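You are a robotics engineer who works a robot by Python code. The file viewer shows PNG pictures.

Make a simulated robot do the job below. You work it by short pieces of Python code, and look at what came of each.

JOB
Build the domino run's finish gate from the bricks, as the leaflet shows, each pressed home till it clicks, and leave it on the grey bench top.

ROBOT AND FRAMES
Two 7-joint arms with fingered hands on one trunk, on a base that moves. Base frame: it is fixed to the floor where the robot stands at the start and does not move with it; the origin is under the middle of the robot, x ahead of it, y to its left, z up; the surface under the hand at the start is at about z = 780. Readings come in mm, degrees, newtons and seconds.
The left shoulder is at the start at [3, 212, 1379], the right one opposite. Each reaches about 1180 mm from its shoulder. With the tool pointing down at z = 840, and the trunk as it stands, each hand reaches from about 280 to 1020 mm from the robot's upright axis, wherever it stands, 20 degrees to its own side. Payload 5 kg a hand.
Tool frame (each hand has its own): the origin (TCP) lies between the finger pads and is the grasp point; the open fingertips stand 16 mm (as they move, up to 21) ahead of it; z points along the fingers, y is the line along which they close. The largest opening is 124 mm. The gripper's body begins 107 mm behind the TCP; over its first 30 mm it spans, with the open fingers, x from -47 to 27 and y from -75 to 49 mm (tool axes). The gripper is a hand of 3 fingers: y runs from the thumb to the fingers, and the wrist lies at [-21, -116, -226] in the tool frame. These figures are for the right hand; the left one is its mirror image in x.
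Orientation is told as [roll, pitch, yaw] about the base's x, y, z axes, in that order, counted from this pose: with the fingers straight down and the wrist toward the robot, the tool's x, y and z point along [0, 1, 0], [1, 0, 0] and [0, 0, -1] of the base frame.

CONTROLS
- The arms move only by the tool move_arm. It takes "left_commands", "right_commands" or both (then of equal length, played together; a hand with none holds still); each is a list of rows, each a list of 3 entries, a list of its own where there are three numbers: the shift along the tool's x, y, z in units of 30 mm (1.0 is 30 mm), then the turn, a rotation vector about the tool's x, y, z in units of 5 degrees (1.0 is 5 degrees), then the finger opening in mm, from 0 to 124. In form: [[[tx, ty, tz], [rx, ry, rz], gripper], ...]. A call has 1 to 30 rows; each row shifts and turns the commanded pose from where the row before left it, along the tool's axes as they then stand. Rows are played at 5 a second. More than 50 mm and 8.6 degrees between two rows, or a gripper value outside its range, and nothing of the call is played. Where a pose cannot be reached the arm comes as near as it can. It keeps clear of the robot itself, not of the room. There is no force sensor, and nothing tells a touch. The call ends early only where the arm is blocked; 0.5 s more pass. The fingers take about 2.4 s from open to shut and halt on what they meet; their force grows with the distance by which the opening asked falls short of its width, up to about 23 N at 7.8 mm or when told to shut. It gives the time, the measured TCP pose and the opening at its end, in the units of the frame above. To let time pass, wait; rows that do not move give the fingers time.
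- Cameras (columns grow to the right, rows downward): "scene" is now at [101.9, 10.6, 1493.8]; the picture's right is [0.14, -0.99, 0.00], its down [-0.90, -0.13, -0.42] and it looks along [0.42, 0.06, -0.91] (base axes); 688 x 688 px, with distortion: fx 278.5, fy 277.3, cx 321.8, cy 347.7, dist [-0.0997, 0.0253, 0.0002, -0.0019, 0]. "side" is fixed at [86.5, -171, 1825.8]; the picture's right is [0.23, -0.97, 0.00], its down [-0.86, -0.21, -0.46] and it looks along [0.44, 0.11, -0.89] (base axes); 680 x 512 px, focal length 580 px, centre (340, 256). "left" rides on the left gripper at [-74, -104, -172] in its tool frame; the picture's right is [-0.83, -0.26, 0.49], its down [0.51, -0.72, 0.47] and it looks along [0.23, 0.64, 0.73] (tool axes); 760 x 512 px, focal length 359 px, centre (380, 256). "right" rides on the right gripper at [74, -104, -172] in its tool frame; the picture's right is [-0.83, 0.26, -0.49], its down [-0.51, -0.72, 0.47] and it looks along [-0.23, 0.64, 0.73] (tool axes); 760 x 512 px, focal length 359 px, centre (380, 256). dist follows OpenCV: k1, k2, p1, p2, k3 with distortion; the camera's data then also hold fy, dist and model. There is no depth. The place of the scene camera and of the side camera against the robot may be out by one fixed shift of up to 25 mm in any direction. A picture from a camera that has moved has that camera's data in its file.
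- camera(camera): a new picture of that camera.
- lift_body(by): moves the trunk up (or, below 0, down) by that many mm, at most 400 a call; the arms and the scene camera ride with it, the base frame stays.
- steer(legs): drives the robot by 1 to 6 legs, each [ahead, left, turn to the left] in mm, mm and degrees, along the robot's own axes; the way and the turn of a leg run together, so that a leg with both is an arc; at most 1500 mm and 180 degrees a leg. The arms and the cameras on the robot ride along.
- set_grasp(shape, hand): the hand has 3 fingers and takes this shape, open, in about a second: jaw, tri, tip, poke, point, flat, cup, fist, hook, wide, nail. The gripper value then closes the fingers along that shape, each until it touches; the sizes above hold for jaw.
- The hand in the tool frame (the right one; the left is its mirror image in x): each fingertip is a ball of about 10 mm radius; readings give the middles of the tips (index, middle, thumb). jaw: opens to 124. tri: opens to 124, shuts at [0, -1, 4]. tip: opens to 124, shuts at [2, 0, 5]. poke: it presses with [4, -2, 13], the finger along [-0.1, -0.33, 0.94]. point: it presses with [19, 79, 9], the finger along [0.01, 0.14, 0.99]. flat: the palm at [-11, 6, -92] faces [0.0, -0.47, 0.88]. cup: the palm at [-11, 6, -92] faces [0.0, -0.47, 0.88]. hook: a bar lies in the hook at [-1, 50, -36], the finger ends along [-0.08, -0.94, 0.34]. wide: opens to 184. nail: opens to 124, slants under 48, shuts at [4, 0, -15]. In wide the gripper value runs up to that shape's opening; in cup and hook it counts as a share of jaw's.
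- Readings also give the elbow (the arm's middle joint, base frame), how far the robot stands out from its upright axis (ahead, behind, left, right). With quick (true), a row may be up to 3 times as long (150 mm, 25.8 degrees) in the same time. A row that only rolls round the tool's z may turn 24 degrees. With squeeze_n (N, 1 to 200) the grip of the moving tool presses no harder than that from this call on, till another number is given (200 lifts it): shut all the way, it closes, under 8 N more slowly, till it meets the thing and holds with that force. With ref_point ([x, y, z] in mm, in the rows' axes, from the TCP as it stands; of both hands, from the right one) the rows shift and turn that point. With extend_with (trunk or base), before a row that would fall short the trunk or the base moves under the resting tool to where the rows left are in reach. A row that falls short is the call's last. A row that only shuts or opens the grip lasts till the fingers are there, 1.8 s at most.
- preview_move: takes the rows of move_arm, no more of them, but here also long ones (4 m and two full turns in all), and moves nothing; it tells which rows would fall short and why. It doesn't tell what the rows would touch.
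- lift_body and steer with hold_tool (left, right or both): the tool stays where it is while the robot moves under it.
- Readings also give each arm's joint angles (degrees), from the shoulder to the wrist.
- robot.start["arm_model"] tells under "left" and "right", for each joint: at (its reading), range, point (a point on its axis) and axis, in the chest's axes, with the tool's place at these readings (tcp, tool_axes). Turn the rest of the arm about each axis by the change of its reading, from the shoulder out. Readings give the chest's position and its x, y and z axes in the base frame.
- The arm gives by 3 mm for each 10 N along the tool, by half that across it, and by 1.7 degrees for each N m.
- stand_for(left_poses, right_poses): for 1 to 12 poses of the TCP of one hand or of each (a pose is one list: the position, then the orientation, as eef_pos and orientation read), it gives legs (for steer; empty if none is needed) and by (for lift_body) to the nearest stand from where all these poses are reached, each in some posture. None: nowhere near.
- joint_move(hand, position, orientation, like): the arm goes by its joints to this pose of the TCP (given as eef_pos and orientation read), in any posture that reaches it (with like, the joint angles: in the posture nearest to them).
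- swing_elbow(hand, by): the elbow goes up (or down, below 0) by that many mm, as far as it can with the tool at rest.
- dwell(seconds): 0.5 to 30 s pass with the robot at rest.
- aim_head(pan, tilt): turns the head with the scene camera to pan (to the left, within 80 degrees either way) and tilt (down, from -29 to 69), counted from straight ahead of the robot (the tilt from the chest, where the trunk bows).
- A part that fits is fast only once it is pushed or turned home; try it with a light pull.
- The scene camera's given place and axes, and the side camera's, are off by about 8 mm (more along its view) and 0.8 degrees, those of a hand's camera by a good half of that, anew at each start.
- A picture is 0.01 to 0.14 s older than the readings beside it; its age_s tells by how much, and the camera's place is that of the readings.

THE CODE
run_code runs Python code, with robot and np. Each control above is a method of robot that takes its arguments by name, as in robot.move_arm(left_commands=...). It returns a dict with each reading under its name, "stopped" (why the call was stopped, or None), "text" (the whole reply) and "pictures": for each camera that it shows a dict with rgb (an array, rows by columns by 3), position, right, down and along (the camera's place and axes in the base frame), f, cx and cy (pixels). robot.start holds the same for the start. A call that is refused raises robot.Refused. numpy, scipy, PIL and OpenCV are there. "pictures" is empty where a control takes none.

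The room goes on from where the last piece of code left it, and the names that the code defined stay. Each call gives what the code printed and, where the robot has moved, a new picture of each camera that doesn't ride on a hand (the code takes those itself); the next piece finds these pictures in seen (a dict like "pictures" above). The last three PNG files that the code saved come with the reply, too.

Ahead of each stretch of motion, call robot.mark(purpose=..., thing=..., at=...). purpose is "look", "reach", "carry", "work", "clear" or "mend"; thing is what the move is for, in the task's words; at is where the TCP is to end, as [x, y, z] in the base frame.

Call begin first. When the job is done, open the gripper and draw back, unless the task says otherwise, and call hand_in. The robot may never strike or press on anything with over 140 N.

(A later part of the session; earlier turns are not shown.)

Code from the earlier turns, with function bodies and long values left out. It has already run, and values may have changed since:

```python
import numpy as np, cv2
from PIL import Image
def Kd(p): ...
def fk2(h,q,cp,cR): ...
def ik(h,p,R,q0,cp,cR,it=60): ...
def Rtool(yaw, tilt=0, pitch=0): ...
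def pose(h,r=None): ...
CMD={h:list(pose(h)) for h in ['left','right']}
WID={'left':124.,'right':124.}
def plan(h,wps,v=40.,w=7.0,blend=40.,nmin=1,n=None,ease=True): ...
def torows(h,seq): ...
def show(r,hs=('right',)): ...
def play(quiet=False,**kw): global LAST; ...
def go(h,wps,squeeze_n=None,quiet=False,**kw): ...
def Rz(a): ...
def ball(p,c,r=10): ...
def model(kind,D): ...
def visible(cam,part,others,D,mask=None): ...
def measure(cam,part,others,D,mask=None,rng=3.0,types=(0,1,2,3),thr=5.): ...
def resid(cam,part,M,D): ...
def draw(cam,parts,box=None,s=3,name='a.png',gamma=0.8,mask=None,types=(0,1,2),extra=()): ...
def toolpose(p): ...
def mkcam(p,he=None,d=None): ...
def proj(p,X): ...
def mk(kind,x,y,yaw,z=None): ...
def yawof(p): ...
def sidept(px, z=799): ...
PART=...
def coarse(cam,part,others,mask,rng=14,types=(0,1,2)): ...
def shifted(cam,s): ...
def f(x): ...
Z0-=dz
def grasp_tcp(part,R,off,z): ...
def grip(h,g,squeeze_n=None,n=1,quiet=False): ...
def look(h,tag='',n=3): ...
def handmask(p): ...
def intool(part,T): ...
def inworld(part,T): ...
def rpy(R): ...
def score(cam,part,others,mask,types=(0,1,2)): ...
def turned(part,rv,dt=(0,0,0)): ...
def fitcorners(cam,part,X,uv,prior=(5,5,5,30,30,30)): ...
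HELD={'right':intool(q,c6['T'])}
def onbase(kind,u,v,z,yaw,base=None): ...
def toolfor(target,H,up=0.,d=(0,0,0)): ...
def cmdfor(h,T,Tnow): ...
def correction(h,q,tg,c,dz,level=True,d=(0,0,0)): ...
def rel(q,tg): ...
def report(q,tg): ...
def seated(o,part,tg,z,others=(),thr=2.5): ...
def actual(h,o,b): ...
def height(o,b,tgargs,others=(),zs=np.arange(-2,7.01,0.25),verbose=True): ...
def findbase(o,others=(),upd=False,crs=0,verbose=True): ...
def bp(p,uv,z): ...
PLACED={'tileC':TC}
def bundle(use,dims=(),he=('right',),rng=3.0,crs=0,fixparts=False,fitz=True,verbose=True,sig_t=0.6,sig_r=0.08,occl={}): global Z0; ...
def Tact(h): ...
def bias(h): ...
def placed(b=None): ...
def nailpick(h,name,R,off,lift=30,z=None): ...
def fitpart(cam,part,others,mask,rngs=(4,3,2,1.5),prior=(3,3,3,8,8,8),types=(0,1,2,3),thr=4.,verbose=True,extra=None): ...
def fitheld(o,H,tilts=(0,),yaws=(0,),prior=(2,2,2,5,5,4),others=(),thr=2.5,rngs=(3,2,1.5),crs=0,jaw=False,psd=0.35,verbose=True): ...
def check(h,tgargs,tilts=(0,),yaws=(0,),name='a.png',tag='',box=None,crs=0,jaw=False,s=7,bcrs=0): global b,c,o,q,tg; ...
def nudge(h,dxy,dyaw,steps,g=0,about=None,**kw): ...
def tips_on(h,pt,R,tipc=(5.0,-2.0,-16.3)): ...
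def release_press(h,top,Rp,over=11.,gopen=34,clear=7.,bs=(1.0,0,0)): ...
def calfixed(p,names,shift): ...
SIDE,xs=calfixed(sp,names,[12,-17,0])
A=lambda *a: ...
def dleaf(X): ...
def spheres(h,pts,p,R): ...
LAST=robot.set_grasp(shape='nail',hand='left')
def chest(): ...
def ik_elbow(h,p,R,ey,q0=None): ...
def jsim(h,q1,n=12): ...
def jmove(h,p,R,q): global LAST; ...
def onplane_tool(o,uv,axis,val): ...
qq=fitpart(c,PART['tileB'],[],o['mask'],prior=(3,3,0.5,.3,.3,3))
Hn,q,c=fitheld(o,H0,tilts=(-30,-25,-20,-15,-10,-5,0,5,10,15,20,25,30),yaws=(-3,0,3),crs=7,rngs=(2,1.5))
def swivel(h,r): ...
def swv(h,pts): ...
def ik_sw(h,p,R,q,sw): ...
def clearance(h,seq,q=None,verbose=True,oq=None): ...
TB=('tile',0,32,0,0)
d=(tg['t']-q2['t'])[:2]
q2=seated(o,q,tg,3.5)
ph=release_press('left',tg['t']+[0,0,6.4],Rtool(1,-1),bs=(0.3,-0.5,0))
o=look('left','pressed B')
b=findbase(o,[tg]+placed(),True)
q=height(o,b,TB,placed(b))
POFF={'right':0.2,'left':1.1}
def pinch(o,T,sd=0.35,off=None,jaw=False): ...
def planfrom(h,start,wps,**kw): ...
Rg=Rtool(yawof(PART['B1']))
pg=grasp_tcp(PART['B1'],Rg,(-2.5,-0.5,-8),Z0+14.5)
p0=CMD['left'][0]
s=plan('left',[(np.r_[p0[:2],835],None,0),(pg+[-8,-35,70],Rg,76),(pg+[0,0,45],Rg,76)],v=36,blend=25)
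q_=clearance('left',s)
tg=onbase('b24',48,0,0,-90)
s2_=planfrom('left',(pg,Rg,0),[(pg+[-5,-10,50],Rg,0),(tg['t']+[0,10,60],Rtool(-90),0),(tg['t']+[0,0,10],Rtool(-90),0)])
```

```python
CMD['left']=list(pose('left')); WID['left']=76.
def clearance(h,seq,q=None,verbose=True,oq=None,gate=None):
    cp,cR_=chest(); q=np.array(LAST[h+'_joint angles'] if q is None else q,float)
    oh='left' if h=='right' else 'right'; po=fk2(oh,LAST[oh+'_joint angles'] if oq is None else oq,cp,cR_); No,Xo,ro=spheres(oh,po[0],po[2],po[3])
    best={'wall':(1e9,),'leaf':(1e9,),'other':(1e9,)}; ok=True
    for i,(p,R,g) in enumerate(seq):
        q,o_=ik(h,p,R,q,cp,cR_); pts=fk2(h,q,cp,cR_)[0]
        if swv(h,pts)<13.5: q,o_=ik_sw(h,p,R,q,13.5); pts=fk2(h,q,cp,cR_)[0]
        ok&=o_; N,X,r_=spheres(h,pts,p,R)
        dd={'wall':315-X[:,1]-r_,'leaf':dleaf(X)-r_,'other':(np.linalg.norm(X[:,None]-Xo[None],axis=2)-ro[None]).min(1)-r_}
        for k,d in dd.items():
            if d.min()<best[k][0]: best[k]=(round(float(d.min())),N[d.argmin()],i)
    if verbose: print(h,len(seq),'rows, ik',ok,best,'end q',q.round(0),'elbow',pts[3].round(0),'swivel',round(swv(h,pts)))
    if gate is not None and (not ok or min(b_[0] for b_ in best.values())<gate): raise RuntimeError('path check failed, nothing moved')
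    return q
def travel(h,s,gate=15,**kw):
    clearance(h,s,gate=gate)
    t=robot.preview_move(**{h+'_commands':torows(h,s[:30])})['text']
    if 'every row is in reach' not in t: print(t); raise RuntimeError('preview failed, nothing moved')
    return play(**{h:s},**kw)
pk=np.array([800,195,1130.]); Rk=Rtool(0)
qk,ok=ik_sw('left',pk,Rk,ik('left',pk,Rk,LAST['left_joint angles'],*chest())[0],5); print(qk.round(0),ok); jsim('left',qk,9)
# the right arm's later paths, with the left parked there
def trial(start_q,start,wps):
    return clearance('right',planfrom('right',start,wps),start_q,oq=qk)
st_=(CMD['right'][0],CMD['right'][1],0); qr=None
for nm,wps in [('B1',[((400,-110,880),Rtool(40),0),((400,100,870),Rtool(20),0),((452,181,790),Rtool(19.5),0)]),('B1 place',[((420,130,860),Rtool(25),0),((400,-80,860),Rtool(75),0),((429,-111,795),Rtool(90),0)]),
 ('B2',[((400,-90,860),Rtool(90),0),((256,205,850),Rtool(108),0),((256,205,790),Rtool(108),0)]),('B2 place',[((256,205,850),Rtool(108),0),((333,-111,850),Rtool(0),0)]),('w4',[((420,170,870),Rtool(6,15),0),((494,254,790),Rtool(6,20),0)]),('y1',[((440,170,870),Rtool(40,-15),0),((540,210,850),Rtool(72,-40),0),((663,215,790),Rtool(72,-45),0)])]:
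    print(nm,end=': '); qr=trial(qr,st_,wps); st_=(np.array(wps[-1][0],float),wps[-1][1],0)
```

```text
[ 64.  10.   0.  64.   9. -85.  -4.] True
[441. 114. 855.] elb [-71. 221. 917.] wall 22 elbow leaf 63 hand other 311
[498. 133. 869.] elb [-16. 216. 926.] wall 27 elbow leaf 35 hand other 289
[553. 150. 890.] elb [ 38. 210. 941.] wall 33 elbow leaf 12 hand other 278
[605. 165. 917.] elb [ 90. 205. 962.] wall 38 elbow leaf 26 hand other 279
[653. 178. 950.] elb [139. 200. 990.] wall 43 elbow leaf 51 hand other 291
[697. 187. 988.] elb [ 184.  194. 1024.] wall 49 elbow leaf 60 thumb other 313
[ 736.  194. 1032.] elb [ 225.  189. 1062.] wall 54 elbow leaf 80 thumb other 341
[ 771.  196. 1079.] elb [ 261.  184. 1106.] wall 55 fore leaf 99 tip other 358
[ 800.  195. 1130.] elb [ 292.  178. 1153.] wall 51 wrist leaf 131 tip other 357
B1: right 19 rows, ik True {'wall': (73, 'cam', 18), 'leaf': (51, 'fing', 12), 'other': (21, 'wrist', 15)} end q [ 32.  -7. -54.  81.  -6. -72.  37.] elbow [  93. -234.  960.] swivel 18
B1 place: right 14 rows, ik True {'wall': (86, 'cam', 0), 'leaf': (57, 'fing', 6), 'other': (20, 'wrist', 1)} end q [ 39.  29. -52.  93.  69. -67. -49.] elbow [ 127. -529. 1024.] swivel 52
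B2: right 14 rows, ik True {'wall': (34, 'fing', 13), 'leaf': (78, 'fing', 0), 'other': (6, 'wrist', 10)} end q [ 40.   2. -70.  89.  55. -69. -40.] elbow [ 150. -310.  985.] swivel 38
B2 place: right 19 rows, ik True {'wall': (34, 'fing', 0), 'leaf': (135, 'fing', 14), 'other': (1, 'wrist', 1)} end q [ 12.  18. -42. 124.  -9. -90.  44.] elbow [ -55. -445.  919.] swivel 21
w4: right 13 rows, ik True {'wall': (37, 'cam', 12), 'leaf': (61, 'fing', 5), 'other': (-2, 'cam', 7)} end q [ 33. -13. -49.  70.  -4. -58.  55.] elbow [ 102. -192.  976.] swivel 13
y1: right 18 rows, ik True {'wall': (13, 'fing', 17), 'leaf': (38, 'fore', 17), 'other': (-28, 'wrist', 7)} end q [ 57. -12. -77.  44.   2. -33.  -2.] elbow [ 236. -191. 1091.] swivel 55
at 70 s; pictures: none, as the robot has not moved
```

```python
for pk in [np.array([850,205,1260.])]:
    qk,ok=ik_sw('left',pk,Rk,ik('left',pk,Rk,LAST['left_joint angles'],*chest())[0],6); print(qk.round(0),ok); jsim('left',qk,13)
st_=(CMD['right'][0],CMD['right'][1],0); qr=None
for nm,wps in [('B1',[((400,-110,880),Rtool(40),0),((400,100,870),Rtool(20),0),((452,181,790),Rtool(19.5),0)]),('B1 place',[((420,130,860),Rtool(25),0),((400,-80,860),Rtool(75),0),((429,-111,795),Rtool(90),0)]),
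 ('B2',[((400,-90,860),Rtool(90),0),((256,205,850),Rtool(108),0),((256,205,790),Rtool(108),0)]),('B2 place',[((256,205,850),Rtool(108),0),((333,-111,850),Rtool(0),0)]),('w4',[((420,170,870),Rtool(6,15),0),((494,254,790),Rtool(6,20),0)]),('y1',[((440,170,870),Rtool(40,-15),0),((540,210,850),Rtool(72,-40),0),((663,215,790),Rtool(72,-45),0)])]:
    print(nm,end=': '); qr=trial(qr,st_,wps); st_=(np.array(wps[-1][0],float),wps[-1][1],0)
print('two-stage'); 
s=plan('left',[((450,130,980),Rtool(12),76)]); q_=clearance('left',s)
```

```text
[ 82.  10.  -3.  46.  10. -84.  -5.] True
[441. 114. 855.] elb [-71. 221. 917.] wall 22 elbow leaf 63 hand other 311
[491. 128. 865.] elb [-22. 218. 925.] wall 25 elbow leaf 35 hand other 289
[540. 142. 881.] elb [ 25. 215. 937.] wall 28 elbow leaf 12 hand other 274
[587. 155. 901.] elb [ 71. 212. 955.] wall 31 elbow leaf 13 hand other 269
[631. 167. 927.] elb [115. 208. 977.] wall 35 elbow leaf 30 hand other 274
[672. 177. 957.] elb [ 156.  205. 1004.] wall 38 elbow leaf 52 hand other 287
[710. 187. 991.] elb [ 194.  202. 1035.] wall 41 elbow leaf 57 thumb other 307
[ 744.  195. 1029.] elb [ 229.  199. 1070.] wall 44 elbow leaf 77 thumb other 329
[ 774.  201. 1071.] elb [ 260.  196. 1109.] wall 47 elbow leaf 98 tip other 357
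[ 800.  205. 1115.] elb [ 287.  193. 1150.] wall 50 elbow leaf 125 tip other 361
[ 821.  207. 1161.] elb [ 309.  190. 1194.] wall 49 fore leaf 161 tip other 361
[ 838.  207. 1210.] elb [ 327.  187. 1241.] wall 46 wrist leaf 201 tip other 362
[ 850.  205. 1260.] elb [ 339.  183. 1289.] wall 41 wrist leaf 245 tip other 362
B1: right 19 rows, ik True {'wall': (73, 'cam', 18), 'leaf': (51, 'fing', 12), 'other': (130, 'wrist', 14)} end q [ 32.  -7. -54.  81.  -6. -72.  37.] elbow [  93. -234.  960.] swivel 18
B1 place: right 14 rows, ik True {'wall': (86, 'cam', 0), 'leaf': (57, 'fing', 6), 'other': (126, 'wrist', 2)} end q [ 39.  29. -52.  93.  69. -67. -49.] elbow [ 127. -529. 1024.] swivel 52
B2: right 14 rows, ik True {'wall': (34, 'fing', 13), 'leaf': (78, 'fing', 0), 'other': (117, 'wrist', 10)} end q [ 40.   2. -70.  89.  55. -69. -40.] elbow [ 150. -310.  985.] swivel 38
B2 place: right 19 rows, ik True {'wall': (34, 'fing', 0), 'leaf': (135, 'fing', 14), 'other': (120, 'wrist', 2)} end q [ 12.  18. -42. 124.  -9. -90.  44.] elbow [ -55. -445.  919.] swivel 21
w4: right 13 rows, ik True {'wall': (37, 'cam', 12), 'leaf': (61, 'fing', 5), 'other': (121, 'wrist', 7)} end q [ 33. -13. -49.  70.  -4. -58.  55.] elbow [ 102. -192.  976.] swivel 13
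y1: right 18 rows, ik True {'wall': (13, 'fing', 17), 'leaf': (38, 'fore', 17), 'other': (89, 'wrist', 7)} end q [ 57. -12. -77.  44.   2. -33.  -2.] elbow [ 236. -191. 1091.] swivel 55
two-stage
left 5 rows, ik True {'wall': (-4, 'elbow', 4), 'leaf': (23, 'fing', 4), 'other': (314, 'cam', 0)} end q [ 18.  19.  -8. 125.   6. -99.  26.] elbow [ -1. 247. 939.] swivel 21
at 70 s; pictures: none, as the robot has not moved
```

```python
def jcheck(h,q1,n=25,gate=15):
    cp,cR_=chest(); q0=np.array(LAST[h+'_joint angles'],float); oh='left' if h=='right' else 'right'; po=fk2(oh,LAST[oh+'_joint angles'],cp,cR_); No,Xo,ro=spheres(oh,po[0],po[2],po[3]); m=[]
    for s in np.linspace(0,1,n):
        pts,ax,t,T=fk2(h,q0+s*(q1-q0),cp,cR_); N,X,r_=spheres(h,pts,t,T); m.append([(315-X[:,1]-r_).min(),(dleaf(X)-r_).min(),(np.linalg.norm(X[:,None]-Xo[None],axis=2)-ro[None]-r_[:,None]).min(),t[2]-800])
    m=np.min(m,0); print('joint path: wall, leaflet, other arm, height',m.round(0))
    if m.min()<gate: raise RuntimeError('path check failed, nothing moved')
pw=np.array([520,205,1020.]); Rw_=Rtool(3)
qw,ok=ik_sw('left',pw,Rw_,ik('left',pw,Rw_,LAST['left_joint angles'],*chest())[0],2); print(qw.round(0),ok); jcheck('left',qw)
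robot.mark(purpose='mend',thing='left arm: away from the wall and out of the right arm\'s way',at=pk.tolist())
jmove('left',pw,Rw_,qw)
jcheck('left',qk)
jmove('left',pk,Rk,qk)
show(LAST,['right'])
```

```text
[  28.    6.   11.  115.    7. -100.   -5.] True
joint path: wall, leaflet, other arm, height [ 22.  35. 311.  55.]
t=70.8 left pos [454.8 118.6 870.6] ori [-1.1, -0.3, 15.3] w 73.8 err [ -65.2  -86.4 -149.4] rerr [-1.04 -0.47 12.3 ] tips [[-0.5, 47.2, 5.3], [13.3, -5.1, -57.0], [-0.8, -49.3, 4.4]] elb [-51.0, 246.3, 927.0] q [11.6, 18.4, -11.5, 117.3, 1.3, -85.0, 32.3] stopped stopped (left hand): the arm was blocked; the commanded pose is now the measured one
time_s: 70.8
left_eef_pos: [454.8, 118.6, 870.6]
left_orientation: [-1.1, -0.3, 15.3]
left_width: 73.8
left_shape: nail
left_fingertips: [[-0.5, 47.2, 5.3], [13.3, -5.1, -57.0], [-0.8, -49.3, 4.4]]
left_joint angles: [11.6, 18.4, -11.5, 117.3, 1.3, -85.0, 32.3]
left_elbow: [-51.0, 246.3, 927.0]
right_eef_pos: [726.7, -209.6, 872.2]
right_orientation: [-0.1, 0.2, 54.2]
right_width: 0.0
right_shape: nail
right_fingertips: [[7.8, 4.5, -16.2], [-11.8, -3.7, -70.6], [2.3, -9.7, -16.9]]
right_joint angles: [57.0, 16.1, -37.4, 54.5, 60.5, -63.6, -40.8]
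right_elbow: [251.4, -434.9, 1102.6]
trunk travel left (down, up): [-563.0, 0.0]
robot x, y, heading: [-130.8, -106.6, 0.1]
stands out: [911.0, 260.0, 434.0, 416.0]
chest position: [-146.1, -111.9, 1381.2]
chest axes: [[0.993, -0.0006, -0.1181], [0.0008, 1.0, 0.0012], [0.1181, -0.0013, 0.993]]
head pan, tilt: [8.0, 65.0]
stopped (left hand): the arm was blocked; the commanded pose is now the measured one
Traceback (most recent call last):
  File "code48", line 11, in <module>
    jmove('left',pw,Rw_,qw)
    ~~~~~^^^^^^^^^^^^^^^^^^
  File "code36", line 18, in jmove
    if LAST['stopped']: print(LAST['text']); raise RuntimeError('stopped')
                                             ^^^^^^^^^^^^^^^^^^^^^^^^^^^^^
RuntimeError: stopped
at 71 s; pictures: scene, side
```

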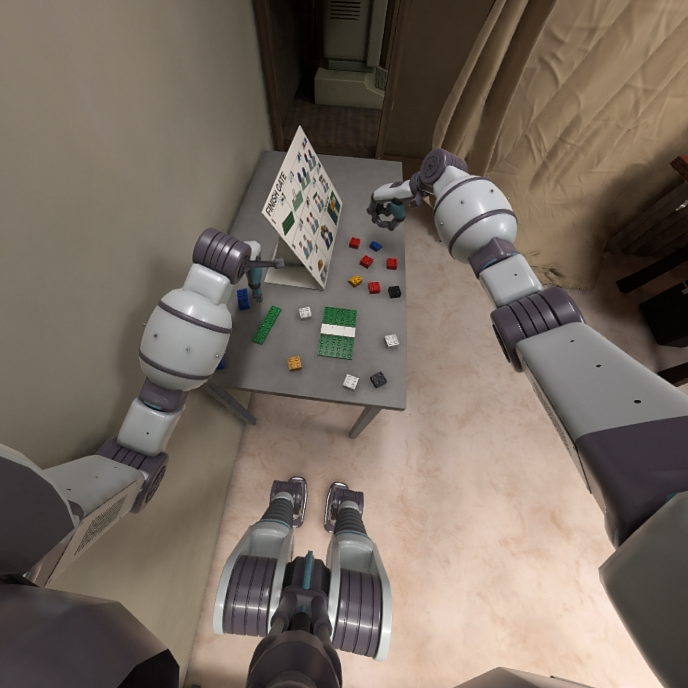

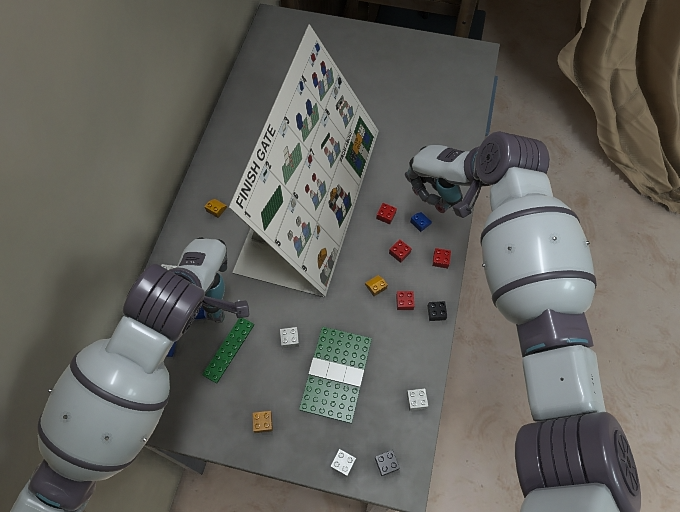

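```python
CMD['left']=list(pose('left'))
cp,cR_=chest(); pts=fk2('left',LAST['left_joint angles'],cp,cR_)[0]; print('swivel',swv('left',pts),pts[3])
for sw in (15,8,0,-8):
    qq,ok=ik_sw('left',*CMD['left'],np.array(LAST['left_joint angles']),sw); print(sw,qq.round(0),fk2('left',qq,cp,cR_)[0][3].round(0))
robot.mark(purpose='mend',thing='left elbow: away from the wall',at=CMD['left'][0].tolist())
LAST=robot.swing_elbow(hand='left',by=-20); print(LAST['text'])
```

```text
swivel 22.474946688209304 [-52.57973471 244.48205809 927.65436914]
15 [ 10.  12.  -7. 117.  -2. -85.  26.] [-60. 198. 914.]
8 [ 10.   7.  -3. 117.  -4. -84.  20.] [-64. 153. 906.]
0 [ 10.   0.   2. 117.  -7. -84.  12.] [-64. 102. 903.]
-8 [ 10.  -7.   6. 117. -10. -83.   5.] [-61.  50. 906.]
time_s: 72.1
left_eef_pos: [454.2, 120.1, 871.8]
left_orientation: [-1.2, -0.2, 15.2]
left_width: 73.8
left_shape: nail
left_fingertips: [[-0.5, 47.2, 5.3], [13.3, -5.1, -57.0], [-0.8, -49.3, 4.4]]
left_joint angles: [10.1, 9.7, -5.0, 117.3, -2.8, -84.8, 22.7]
left_elbow: [-64.8, 177.0, 908.0]
right_eef_pos: [726.9, -209.2, 871.0]
right_orientation: [-0.1, 0.3, 54.2]
right_width: 0.0
right_shape: nail
right_fingertips: [[7.8, 4.5, -16.2], [-11.8, -3.7, -70.6], [2.3, -9.7, -16.9]]
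right_joint angles: [56.9, 16.0, -37.4, 54.3, 60.5, -63.6, -40.9]
right_elbow: [249.4, -433.4, 1103.0]
trunk travel left (down, up): [-563.0, 0.0]
robot x, y, heading: [-130.8, -106.5, 0.1]
stands out: [911.0, 260.0, 358.0, 414.0]
chest position: [-146.6, -109.2, 1381.7]
chest axes: [[0.9933, -0.0008, -0.1158], [0.0008, 1.0, -0.0002], [0.1158, 0.0001, 0.9933]]
head pan, tilt: [8.0, 65.0]
at 72 s; pictures: scene, side
```

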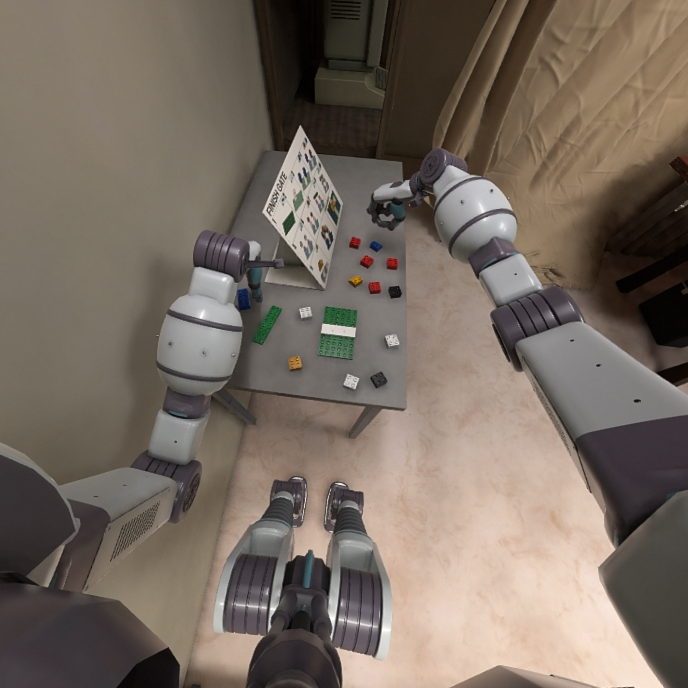

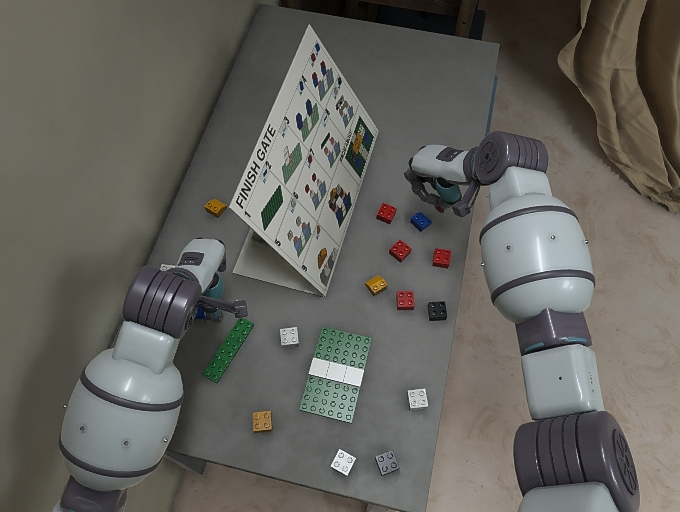

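```python
CMD['left']=list(pose('left'))
pk=np.array([850,140,1260.])
s=plan('left',[((490,160,950),Rtool(15),76),((620,150,1100),Rtool(8),76),(pk,Rtool(3),76)],v=36,blend=50)
qk=clearance('left',s)
cp,cR_=chest(); q=np.array(LAST['left_joint angles'])
for i in range(1,len(s)+1,2): 
    q=clearance('left',s[:i],verbose=False); print(s[i-1][0].round(0),fk2('left',q,cp,cR_)[0][3].round(0),q.round(0))
```

```text
left 18 rows, ik True {'wall': (30, 'elbow', 4), 'leaf': (30, 'hand', 2), 'other': (310, 'cam', 0)} end q [ 81.   9. -11.  49.  12. -85.   5.] elbow [ 339.  168. 1284.] swivel 13
[461. 127. 886.] [-49. 193. 915.] [ 12.  11.  -5. 117.  -1. -87.  23.]
[488. 152. 940.] [  1. 208. 929.] [ 18.  13.  -4. 117.   2. -92.  21.]
[528. 157. 994.] [ 62. 213. 952.] [ 26.  14.  -4. 114.   4. -97.  18.]
[ 574.  154. 1046.] [124. 211. 985.] [  35.   14.   -4.  109.    6. -100.   16.]
[ 621.  150. 1097.] [ 179.  208. 1025.] [  43.   13.   -5.  102.    8. -101.   14.]
[ 676.  148. 1139.] [ 229.  202. 1072.] [  51.   13.   -7.   93.    9. -100.   12.]
[ 733.  145. 1179.] [ 272.  194. 1128.] [ 60.  12.  -8.  81.  10. -97.  10.]
[ 790.  143. 1218.] [ 308.  184. 1194.] [ 69.  11. -10.  68.  11. -92.   8.]
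[ 840.  140. 1253.] [ 335.  171. 1266.] [ 79.   9. -11.  52.  12. -86.   6.]
at 72 s; pictures: none, as the robot has not moved
```

```python
robot.mark(purpose='clear',thing='left arm: out of the right arm\'s way',at=pk.tolist())
travel('left',s,gate=25)
print(LAST['stands out'])
# check that nothing on the bench has moved
sp2=dict(SIDE); sp2['rgb']=robot.camera(camera='side')['pictures']['side']['rgb']
draw(sp2,[PART[n] for n in ['base','w1','w2','w3','w4','k1','k2','r1','r2','r3','r4','B1','B2','beam','s1','s2','y1','y2','or']]+placed(),(120,180,470,490),3,'a.png',types=(0,1))
```

```text
left 18 rows, ik True {'wall': (30, 'elbow', 4), 'leaf': (30, 'hand', 2), 'other': (310, 'cam', 0)} end q [ 81.   9. -11.  49.  12. -85.   5.] elbow [ 339.  168. 1284.] swivel 13
t=76.0 left pos [ 847.3  141.1 1261.8] ori [0.1, 0.4, 3.5] w 73.8 err [-2.7  1.1  1.8] rerr [0.08 0.41 0.5 ] tips [[-0.5, 47.2, 5.3], [13.3, -5.1, -57.0], [-0.8, -49.3, 4.4]] elb [336.9, 174.3, 1286.1] q [81.3, 9.7, -13.4, 49.0, 13.6, -85.3, 6.5] stopped None
[1049.0, 260.0, 358.0, 415.0]
at 76 s; pictures: scene, side, a.png
```

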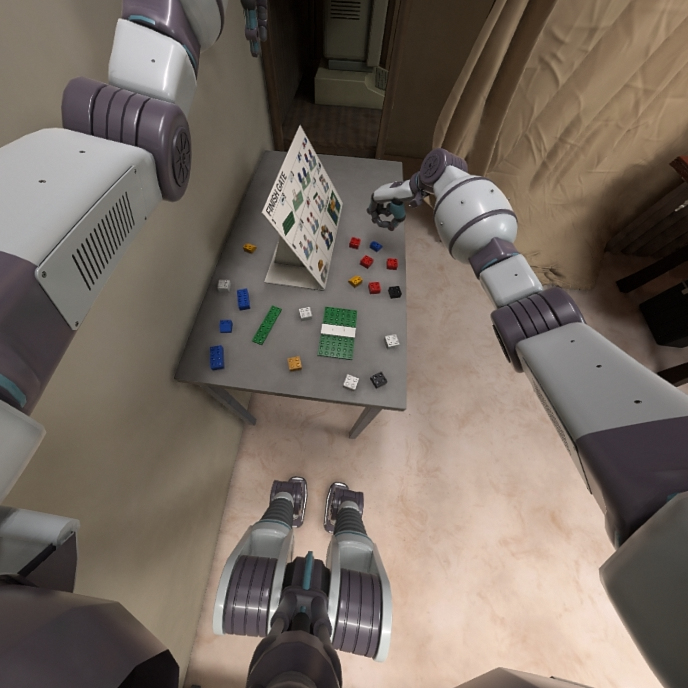

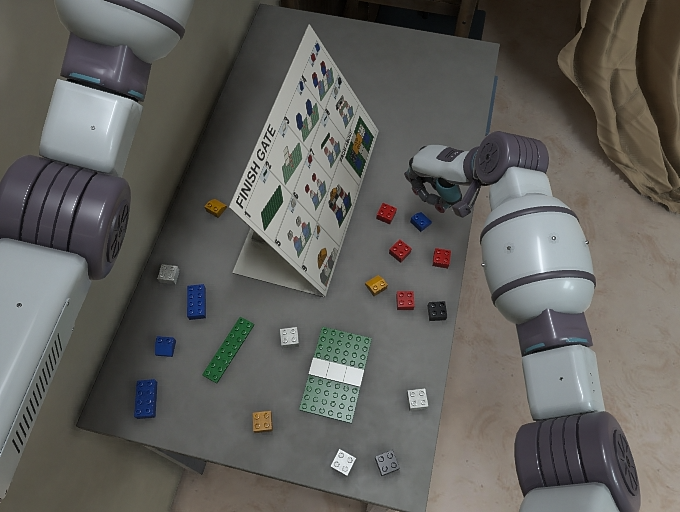

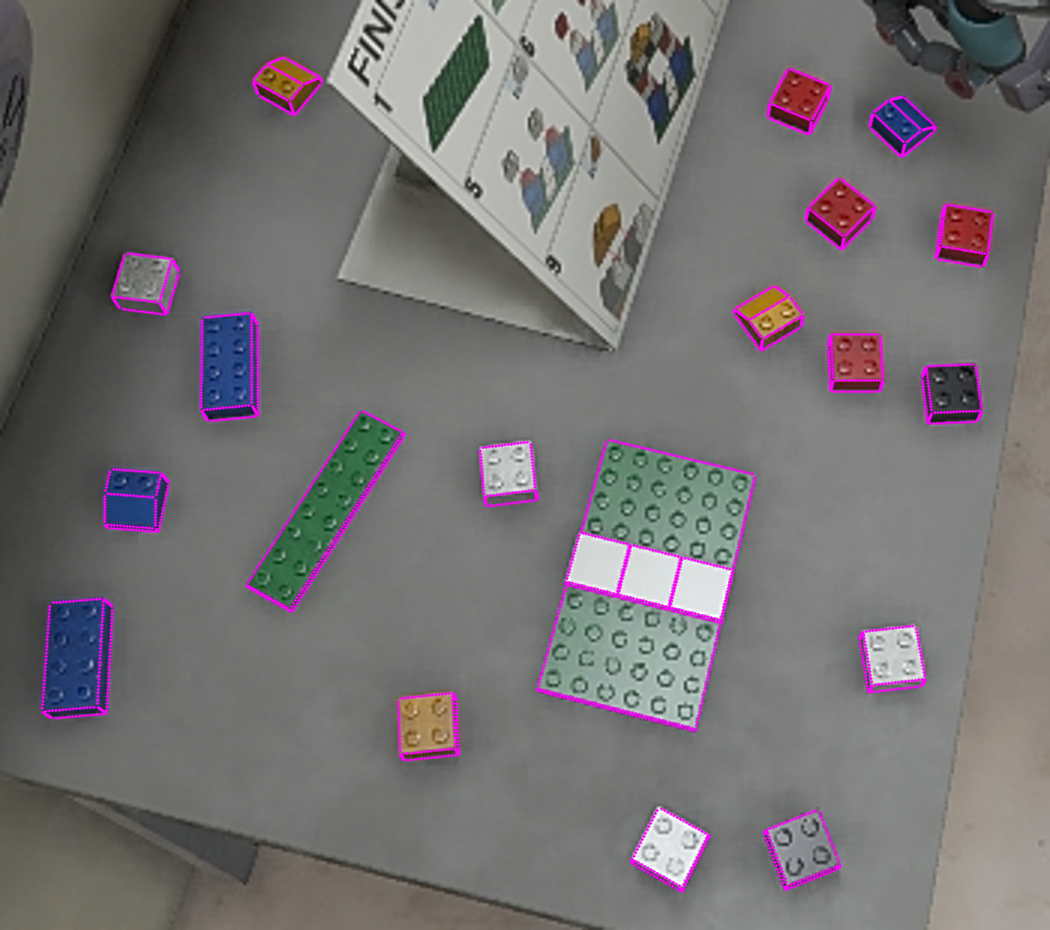

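```python
h='right'
Rg=Rtool(yawof(PART['B1'])); pg=grasp_tcp(PART['B1'],Rg,(-3.5,0,4.5),Z0+14.5)
robot.mark(purpose='reach',thing='blue 2x4 brick',at=pg.tolist())
LAST=robot.set_grasp(shape='jaw',hand='right'); WID['right']=124.; show(LAST)
s=plan(h,[((420,-150,880),Rtool(35),100),((410,130,870),Rg,78),(pg+[0,0,45],Rg,78)],v=42,blend=70)
travel(h,s)
def handmask(p):
    m=np.zeros((512,760),np.uint8)
    poly=np.array([(760,225),(690,195),(585,176),(510,146),(475,150),(452,172),(428,190),(405,235),(412,262),(432,262),(421,290),(412,320),(398,345),(384,375),(352,395),(342,420),(352,445),(400,468),(470,452),(540,365),(590,425),(690,480),(725,512),(760,512)],float)
    if p['hand']=='left': poly[:,0]=759-poly[:,0]
    cv2.fillPoly(m,[poly.astype(np.int32)],1)
    c=mkcam(p); t,R=c['T']
    for tip,r_,back in [(p['tips'][0],11.5,(0,6,-30)),(p['tips'][1],11.5,(0,6,-30)),(p['tips'][2],13,(0,-8,-30))]:
        pts=np.vstack([ball(c,t+R@tip,r_),ball(c,t+R@(tip+back),r_+1)]); cv2.fillPoly(m,[cv2.convexHull(pts.round().astype(np.int32))],1)
    return m>0
def locate(name,tag='',others=(),pic='a.png'):
    global o,c
    o=look('right','hover '+name); c=mkcam(o)
    q=dict(PART[name]); s_=coarse(c,q,list(others),o['mask'],5)
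    if s_ is not None: q['t']=bp(c,proj(c,q['t'])+s_,q['t'][2])
    q=fitpart(c,q,list(others),o['mask'],prior=(3,3,0.6,.15,.15,3),rngs=(2.5,2,1.5))
    print(name,q['t'].round(1),round(yawof(q),1),'was',PART[name]['t'].round(1),round(yawof(PART[name]),1),'bias',bias('right').round(1))
    if pic:
        u=proj(c,q['t']); im=draw(c,[q],(u[0]-110,u[1]-130,u[0]+130,u[1]+90),4,None,mask=o['mask'])
        Image.fromarray(im).save(pic)
    return q
qq=locate('B1')
```

```text
t=76.9 right pos [ 727.  -209.6  871.1] ori [-0.1, 0.2, 54.2] w 117.0 err [-0.4 -0.8  1.1] rerr [-0.22  0.04 -0.16] tips [[7.1, 64.6, 5.5], [-14.0, 64.8, 6.0], [1.0, -68.1, 3.5]] elb [248.9, -432.9, 1104.5] q [57.0, 16.1, -37.4, 54.6, 60.5, -63.7, -40.8] stopped None
right 18 rows, ik True {'wall': (70, 'cam', 17), 'leaf': (37, 'fing', 11), 'other': (94, 'wrist', 15)} end q [ 34.  -8. -53.  86.  -4. -78.  37.] elbow [ 105. -231.  968.] swivel 19
t=81.1 right pos [450.6 183.9 843.6] ori [-0.4, -0.1, 19.4] w 79.0 err [ 0.2 -0.1  0.6] rerr [-0.34 -0.23 -0.16] tips [[7.0, 46.9, 4.9], [-15.0, 48.4, 4.7], [0.4, -49.4, 4.4]] elb [171.8, -270.3, 1004.5] q [43.5, -1.8, -65.7, 85.7, 5.1, -77.7, 49.2] stopped None
obs 27 hover B1 cam in tool [  73.3 -101.9 -172.6] [-0.2335  0.6391  0.7329] [-0.8304  0.2611 -0.4921]
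fit b24 n 293 med 0.14 dx [-0.22 -0.21  0.48 -0.   -0.1   0.42] sd [0.2  0.07 0.32 0.14 0.13 0.11]
B1 [450.3 180.6 779.5] 20.0 was [451.6 180.7 779. ] 19.6 bias [ 1.2 -0.2  0.8]
at 81 s; pictures: scene, side, a.png
```

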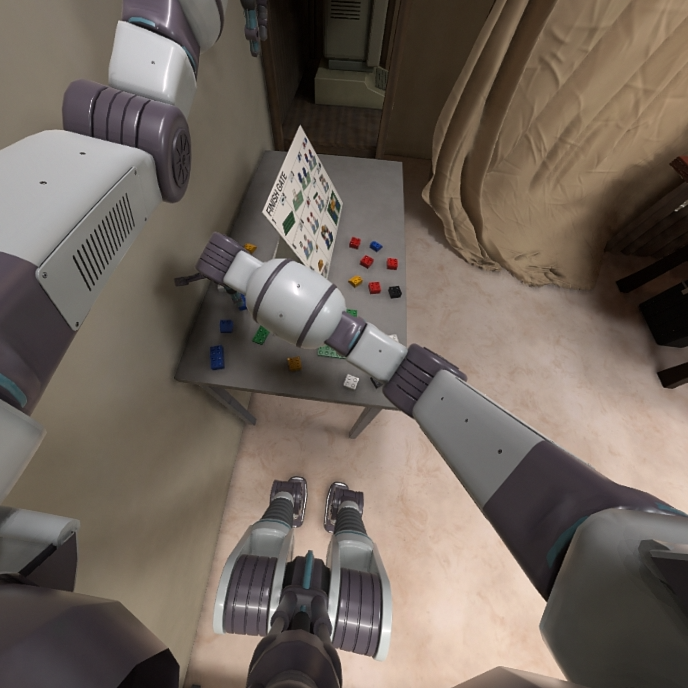

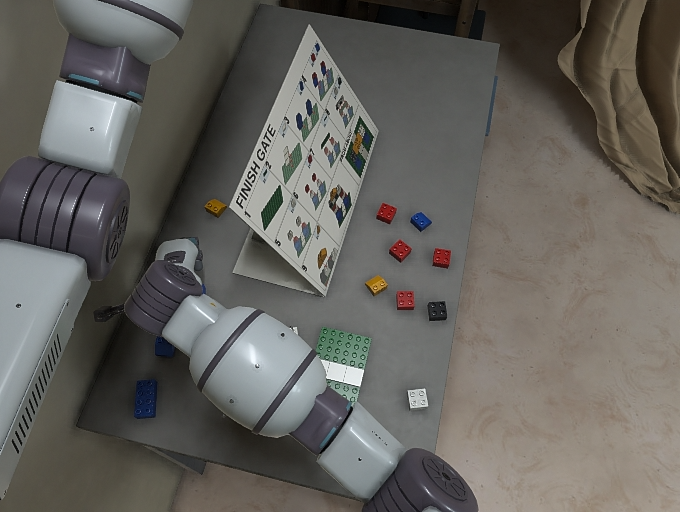

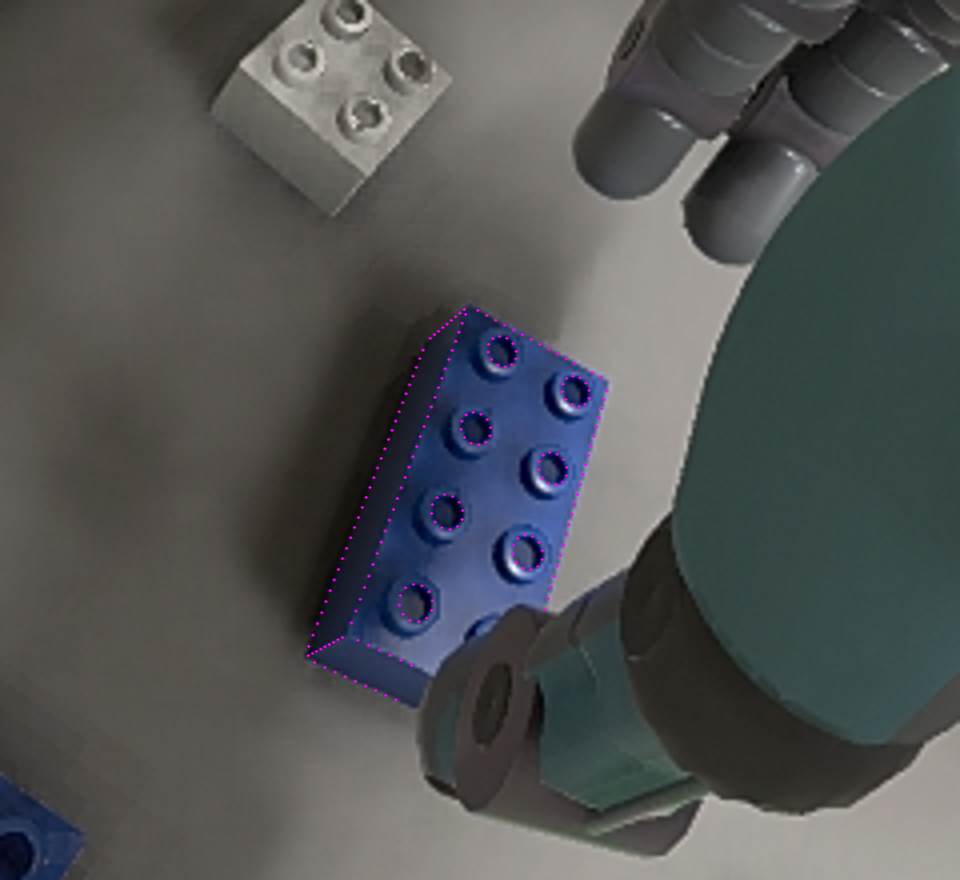

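```python
def jawpick(name,q,R,hgt,off=(-3.7,-0.6,4.6),gopen=46,sq=200,dloc=(0,0)):
    """go down from the hover and shut; returns the part's pose in the tool"""
    h='right'; bs=bias(h); pt=q['t']+q['R']@np.r_[dloc,0]; pg=np.r_[pt[:2],Z0+hgt]-R@np.array(off); Hn=intool(dict(kind=q['kind'],t=np.r_[q['t'][:2],Z0],R=Rz(yawof(q))),(pg,R))
    pg=pg-np.array([bs[0]+0.4,bs[1],0.3])
    robot.mark(purpose='reach',thing=NAME[name],at=pg.tolist())
    go(h,[(pg+(CMD[h][0]-pg)*[0,0,0.5],R,gopen),(pg,R,gopen)],v=14,blend=8,quiet=True)
    grip(h,0,squeeze_n=sq); HELD[h]=Hn; return pg
NAME={'B1':'blue 2x4 brick','B2':'blue 2x4 brick','s1':'blue slope','s2':'blue slope','y1':'yellow slope','y2':'yellow slope','beam':'green 2x8 plate',**{'r%d'%i:'red brick' for i in range(1,5)},**{'w%d'%i:'white brick' for i in range(1,5)},'k1':'black brick','k2':'black brick'}
Rg=Rtool(yawof(qq)); pg=jawpick('B1',qq,Rg,14.5,gopen=78)
T1=('b24',48,0,0,90)
pc,Rc=toolfor(onbase(*T1),HELD[h],up=12); pc-=[1,0,0.3]
robot.mark(purpose='carry',thing=NAME['B1'],at=pc.tolist())
s=plan(h,[(pg+[-3,-2,45],None,0),((405,90,865),Rtool(40),0),(pc+[-8,10,45],Rc,0),(pc,Rc,0)],v=36,blend=30)
travel(h,s)
check(h,T1,tilts=(-4,0,4),crs=4,jaw=True,bcrs=4)
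```

```text
t=84.1 right pos [450.  184.7 798.4] ori [-0.2, 0.0, 19.9] w 58.3 err [2.  0.2 0.6] rerr [-0.19 -0.07 -0.07] tips [[8.1, 36.3, 5.2], [-15.6, 36.2, 3.6], [0.9, -43.9, 3.9]] elb [162.5, -275.9, 995.8] q [42.0, -1.7, -67.1, 81.9, 3.9, -72.7, 49.9] stopped None
right 14 rows, ik True {'wall': (72, 'cam', 0), 'leaf': (61, 'fing', 7), 'other': (104, 'wrist', 1)} end q [ 52.  36. -71.  96.  78. -55. -42.] elbow [ 174. -574. 1100.] swivel 69
t=87.4 right pos [ 422.5 -111.7  816.7] ori [0.1, 0.2, 89.0] w 54.2 err [-1.6 -0.1  0.5] rerr [-0.2   0.1  -0.34] tips [[9.5, 35.7, 5.1], [-16.1, 34.7, 5.1], [0.2, -43.4, 4.4]] elb [167.6, -571.3, 1095.5] q [51.2, 35.3, -69.1, 96.1, 77.3, -56.4, -41.8] stopped None
obs 28  cam in tool [  71.6 -104.2 -172. ] [-0.2297  0.6407  0.7326] [-0.8313  0.2624 -0.49  ]
 start (-4, 0) score 0.964 in tool [-3.  -3.6 18.1] rpy [ 1.05  0.48 88.88] pinch 0.4
 start (0, 0) score 0.963 in tool [-3.  -3.5 18.1] rpy [ 1.08  0.51 88.87] pinch 0.42
 start (4, 0) score 0.962 in tool [-3.  -3.5 18.2] rpy [ 1.11  0.52 88.87] pinch 0.43
fit b24 n 166 med 0.13 dx [-0.16 -0.24  0.44 -0.08 -0.02 -0.04] sd [0.18 0.3  0.47 0.46 0.33 0.18]
fit base n 929 med 0.22 dx [ 0.25 -0.52  0.91 -0.06 -0.04  0.03] sd [0.02 0.06 0.13 0.08 0.1  0.04]
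OFFSET (base axes) [-0.96 -3.73 12.65] turn [-0.49  1.07 -0.55]
at 87 s; pictures: scene, side, a.png
```

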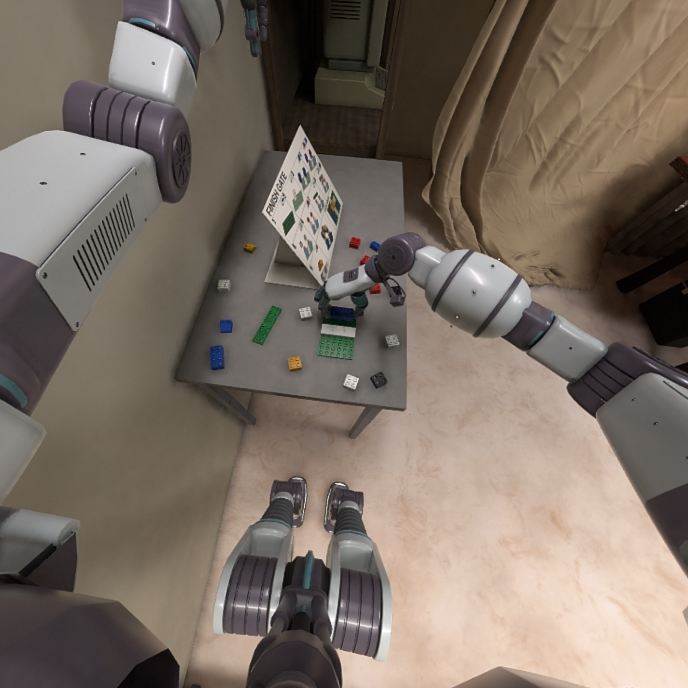

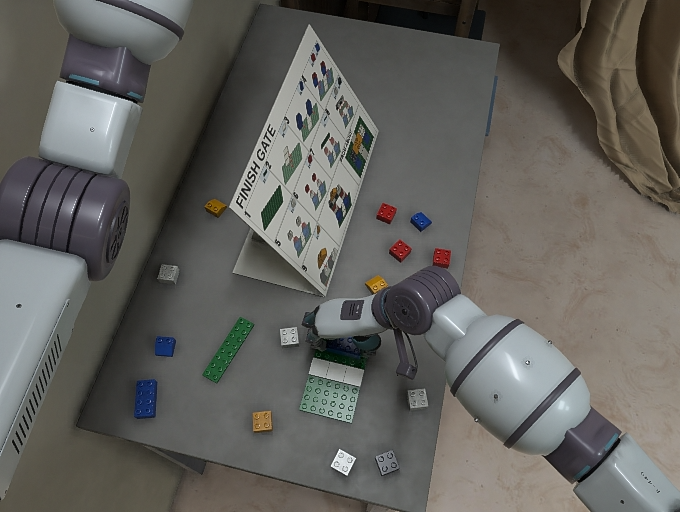

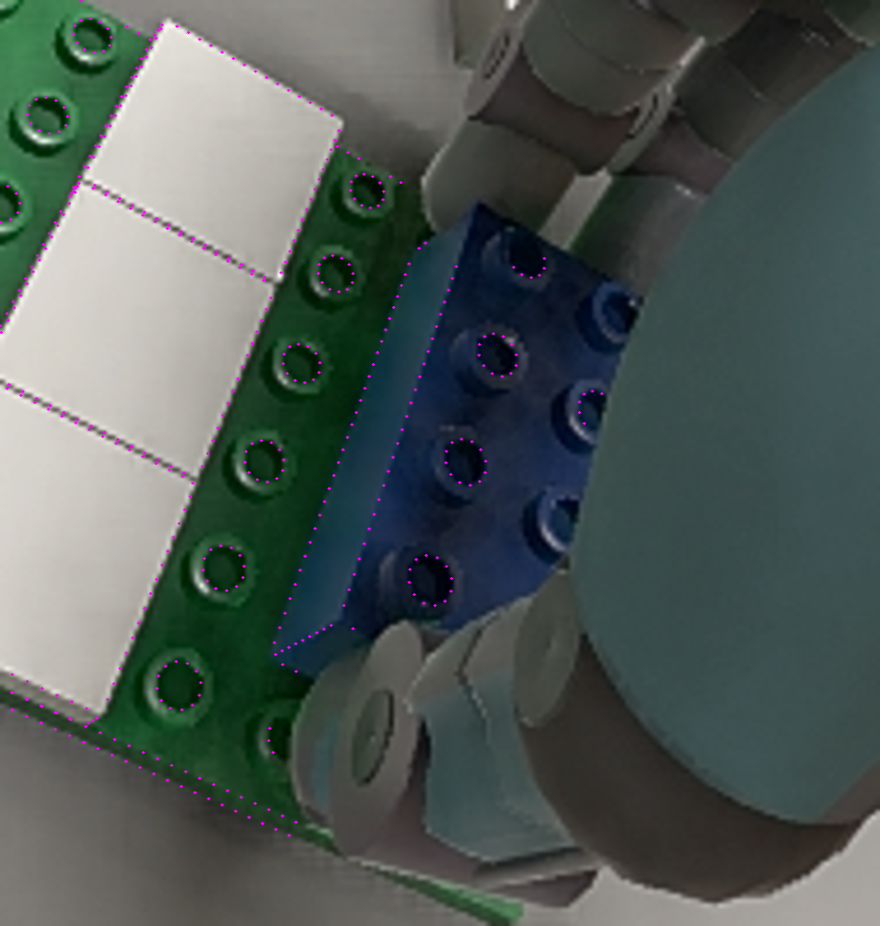

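```python
def setdown(h,q,tg,c,zend=2.0,d=(0,0,0),level=False,thing=''):
    z0=(q['t']-tg['t'])[2]; p1,R1=correction(h,q,tg,c,z0,level=level,d=d); zs=[z0-1,z0-3]
    while zs[-1]-2.2>zend+0.8: zs.append(zs[-1]-2.2)
    zs+=[zend+0.4,zend]
    robot.mark(purpose='carry',thing=thing,at=(p1-[0,0,z0-zend]).tolist())
    return play(**{h:[(p1-[0,0,z0-z],R1,0) for z in zs]})
setdown(h,q,tg,c,2.2,d=(-0.5,0,0),thing=NAME['B1'])
check(h,T1,jaw=True)
```

```text
t=89.0 right pos [ 424.2 -107.9  807.3] ori [0.3, 0.2, 89.5] w 54.2 err [-0.3 -0.   1.5] rerr [-0.2   0.3  -0.38] tips [[9.5, 35.7, 5.1], [-16.1, 34.7, 5.1], [0.2, -43.4, 4.4]] elb [171.9, -565.7, 1097.5] q [51.5, 34.7, -70.1, 94.9, 77.8, -55.6, -42.9] stopped None
obs 29  cam in tool [  73.2 -103.6 -171.5] [-0.2317  0.642   0.7309] [-0.8298  0.2617 -0.4929]
 start (0, 0) score 0.729 in tool [-3.  -4.  17.5] rpy [ 0.7   0.76 89.42] pinch 0.07
fit b24 n 161 med 0.21 dx [-0.   -0.01  0.01 -0.01 -0.01 -0.  ] sd [0.25 0.33 0.5  0.57 0.74 0.29]
fit base n 904 med 0.21 dx [0.11 0.52 0.2  0.01 0.08 0.15] sd [0.02 0.06 0.12 0.08 0.09 0.04]
OFFSET (base axes) [ 0.08 -0.32  4.  ] turn [-0.77  0.61 -0.11]
at 89 s; pictures: scene, side, a.png
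```

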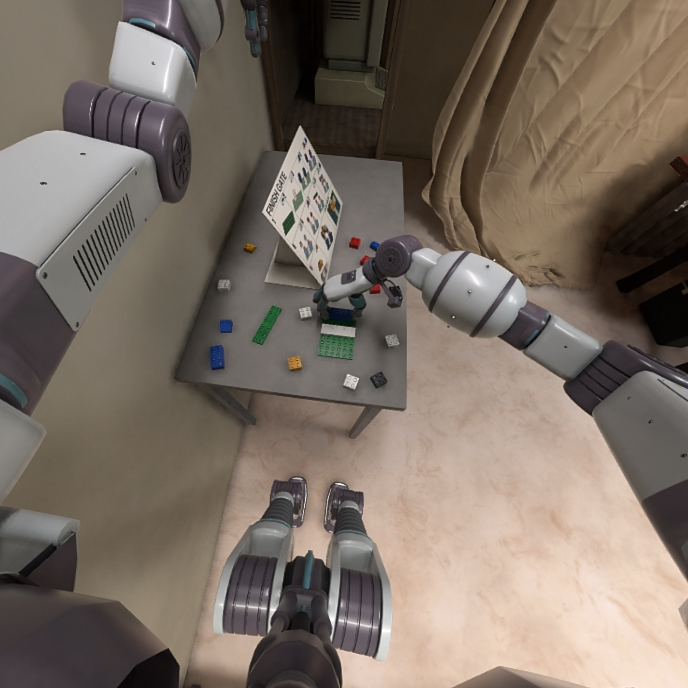

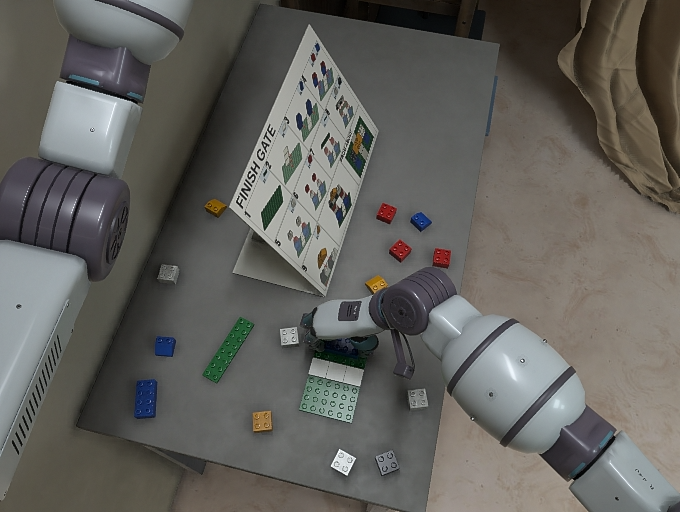

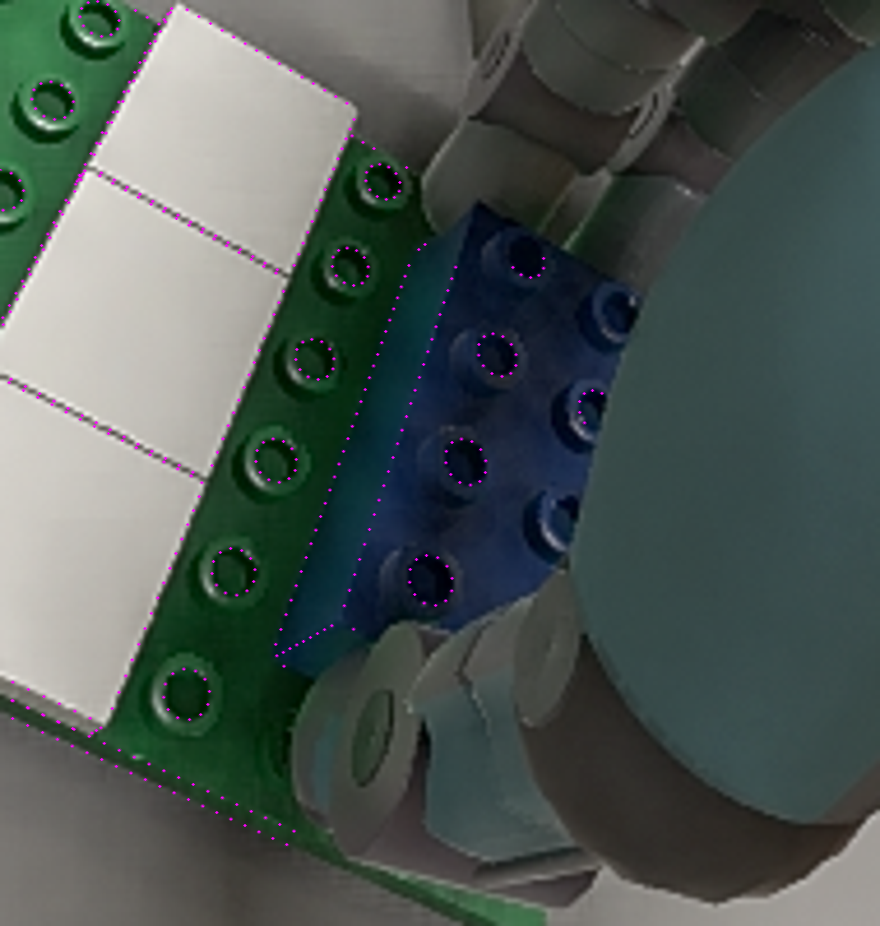

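```python
def pressin(h,depth,thing=''):
    p0,R1=CMD[h]; n=int(np.ceil(depth/3.0)); robot.mark(purpose='work',thing=thing+': press home',at=(p0-[0,0,depth]).tolist())
    return play(**{h:[(p0-[0,0,depth*(i+1)/n],R1,WID[h]) for i in range(n)]})
def homecheck(TT,tag='',pic='a.png',r_=80):
    global o,b,q,c
    o=look('right',tag); c=mkcam(o); b=findbase(o,[onbase(*TT)]+placed(),True); q=height(o,b,TT,placed(b))
    if pic:
        u=proj(c,q['t']); draw(c,[b,onbase(*TT,b)]+placed(b),(u[0]-r_,u[1]-r_-10,u[0]+r_*0.7,u[1]+r_),450/r_,pic,mask=o['mask'])
pressin(h,13,NAME['B1'])
homecheck(T1)
```

```text
t=90.1 right pos [ 424.2 -107.6  805.9] ori [0.1, -0.2, 89.5] w 54.8 err [-0.3  0.3 13.1] rerr [ 0.2   0.1  -0.38] tips [[9.4, 33.5, 4.1], [-15.5, 34.0, 4.1], [0.6, -43.9, 4.2]] elb [173.4, -563.2, 1091.6] q [51.2, 34.4, -70.0, 94.3, 78.1, -55.3, -43.5] stopped None
obs 30  cam in tool [  72.9 -104.2 -172.1] [-0.2326  0.6412  0.7313] [-0.8289  0.2628 -0.4939]
fit base n 913 med 0.23 dx [ 0.05 -0.68  0.55  0.05 -0.    0.  ] sd [0.03 0.06 0.13 0.08 0.09 0.04]
height over home 3.5 score 0.66 refined [-0.   -0.01  3.31] [0.16 0.38 0.06]
at 90 s; pictures: scene, side, a.png
```

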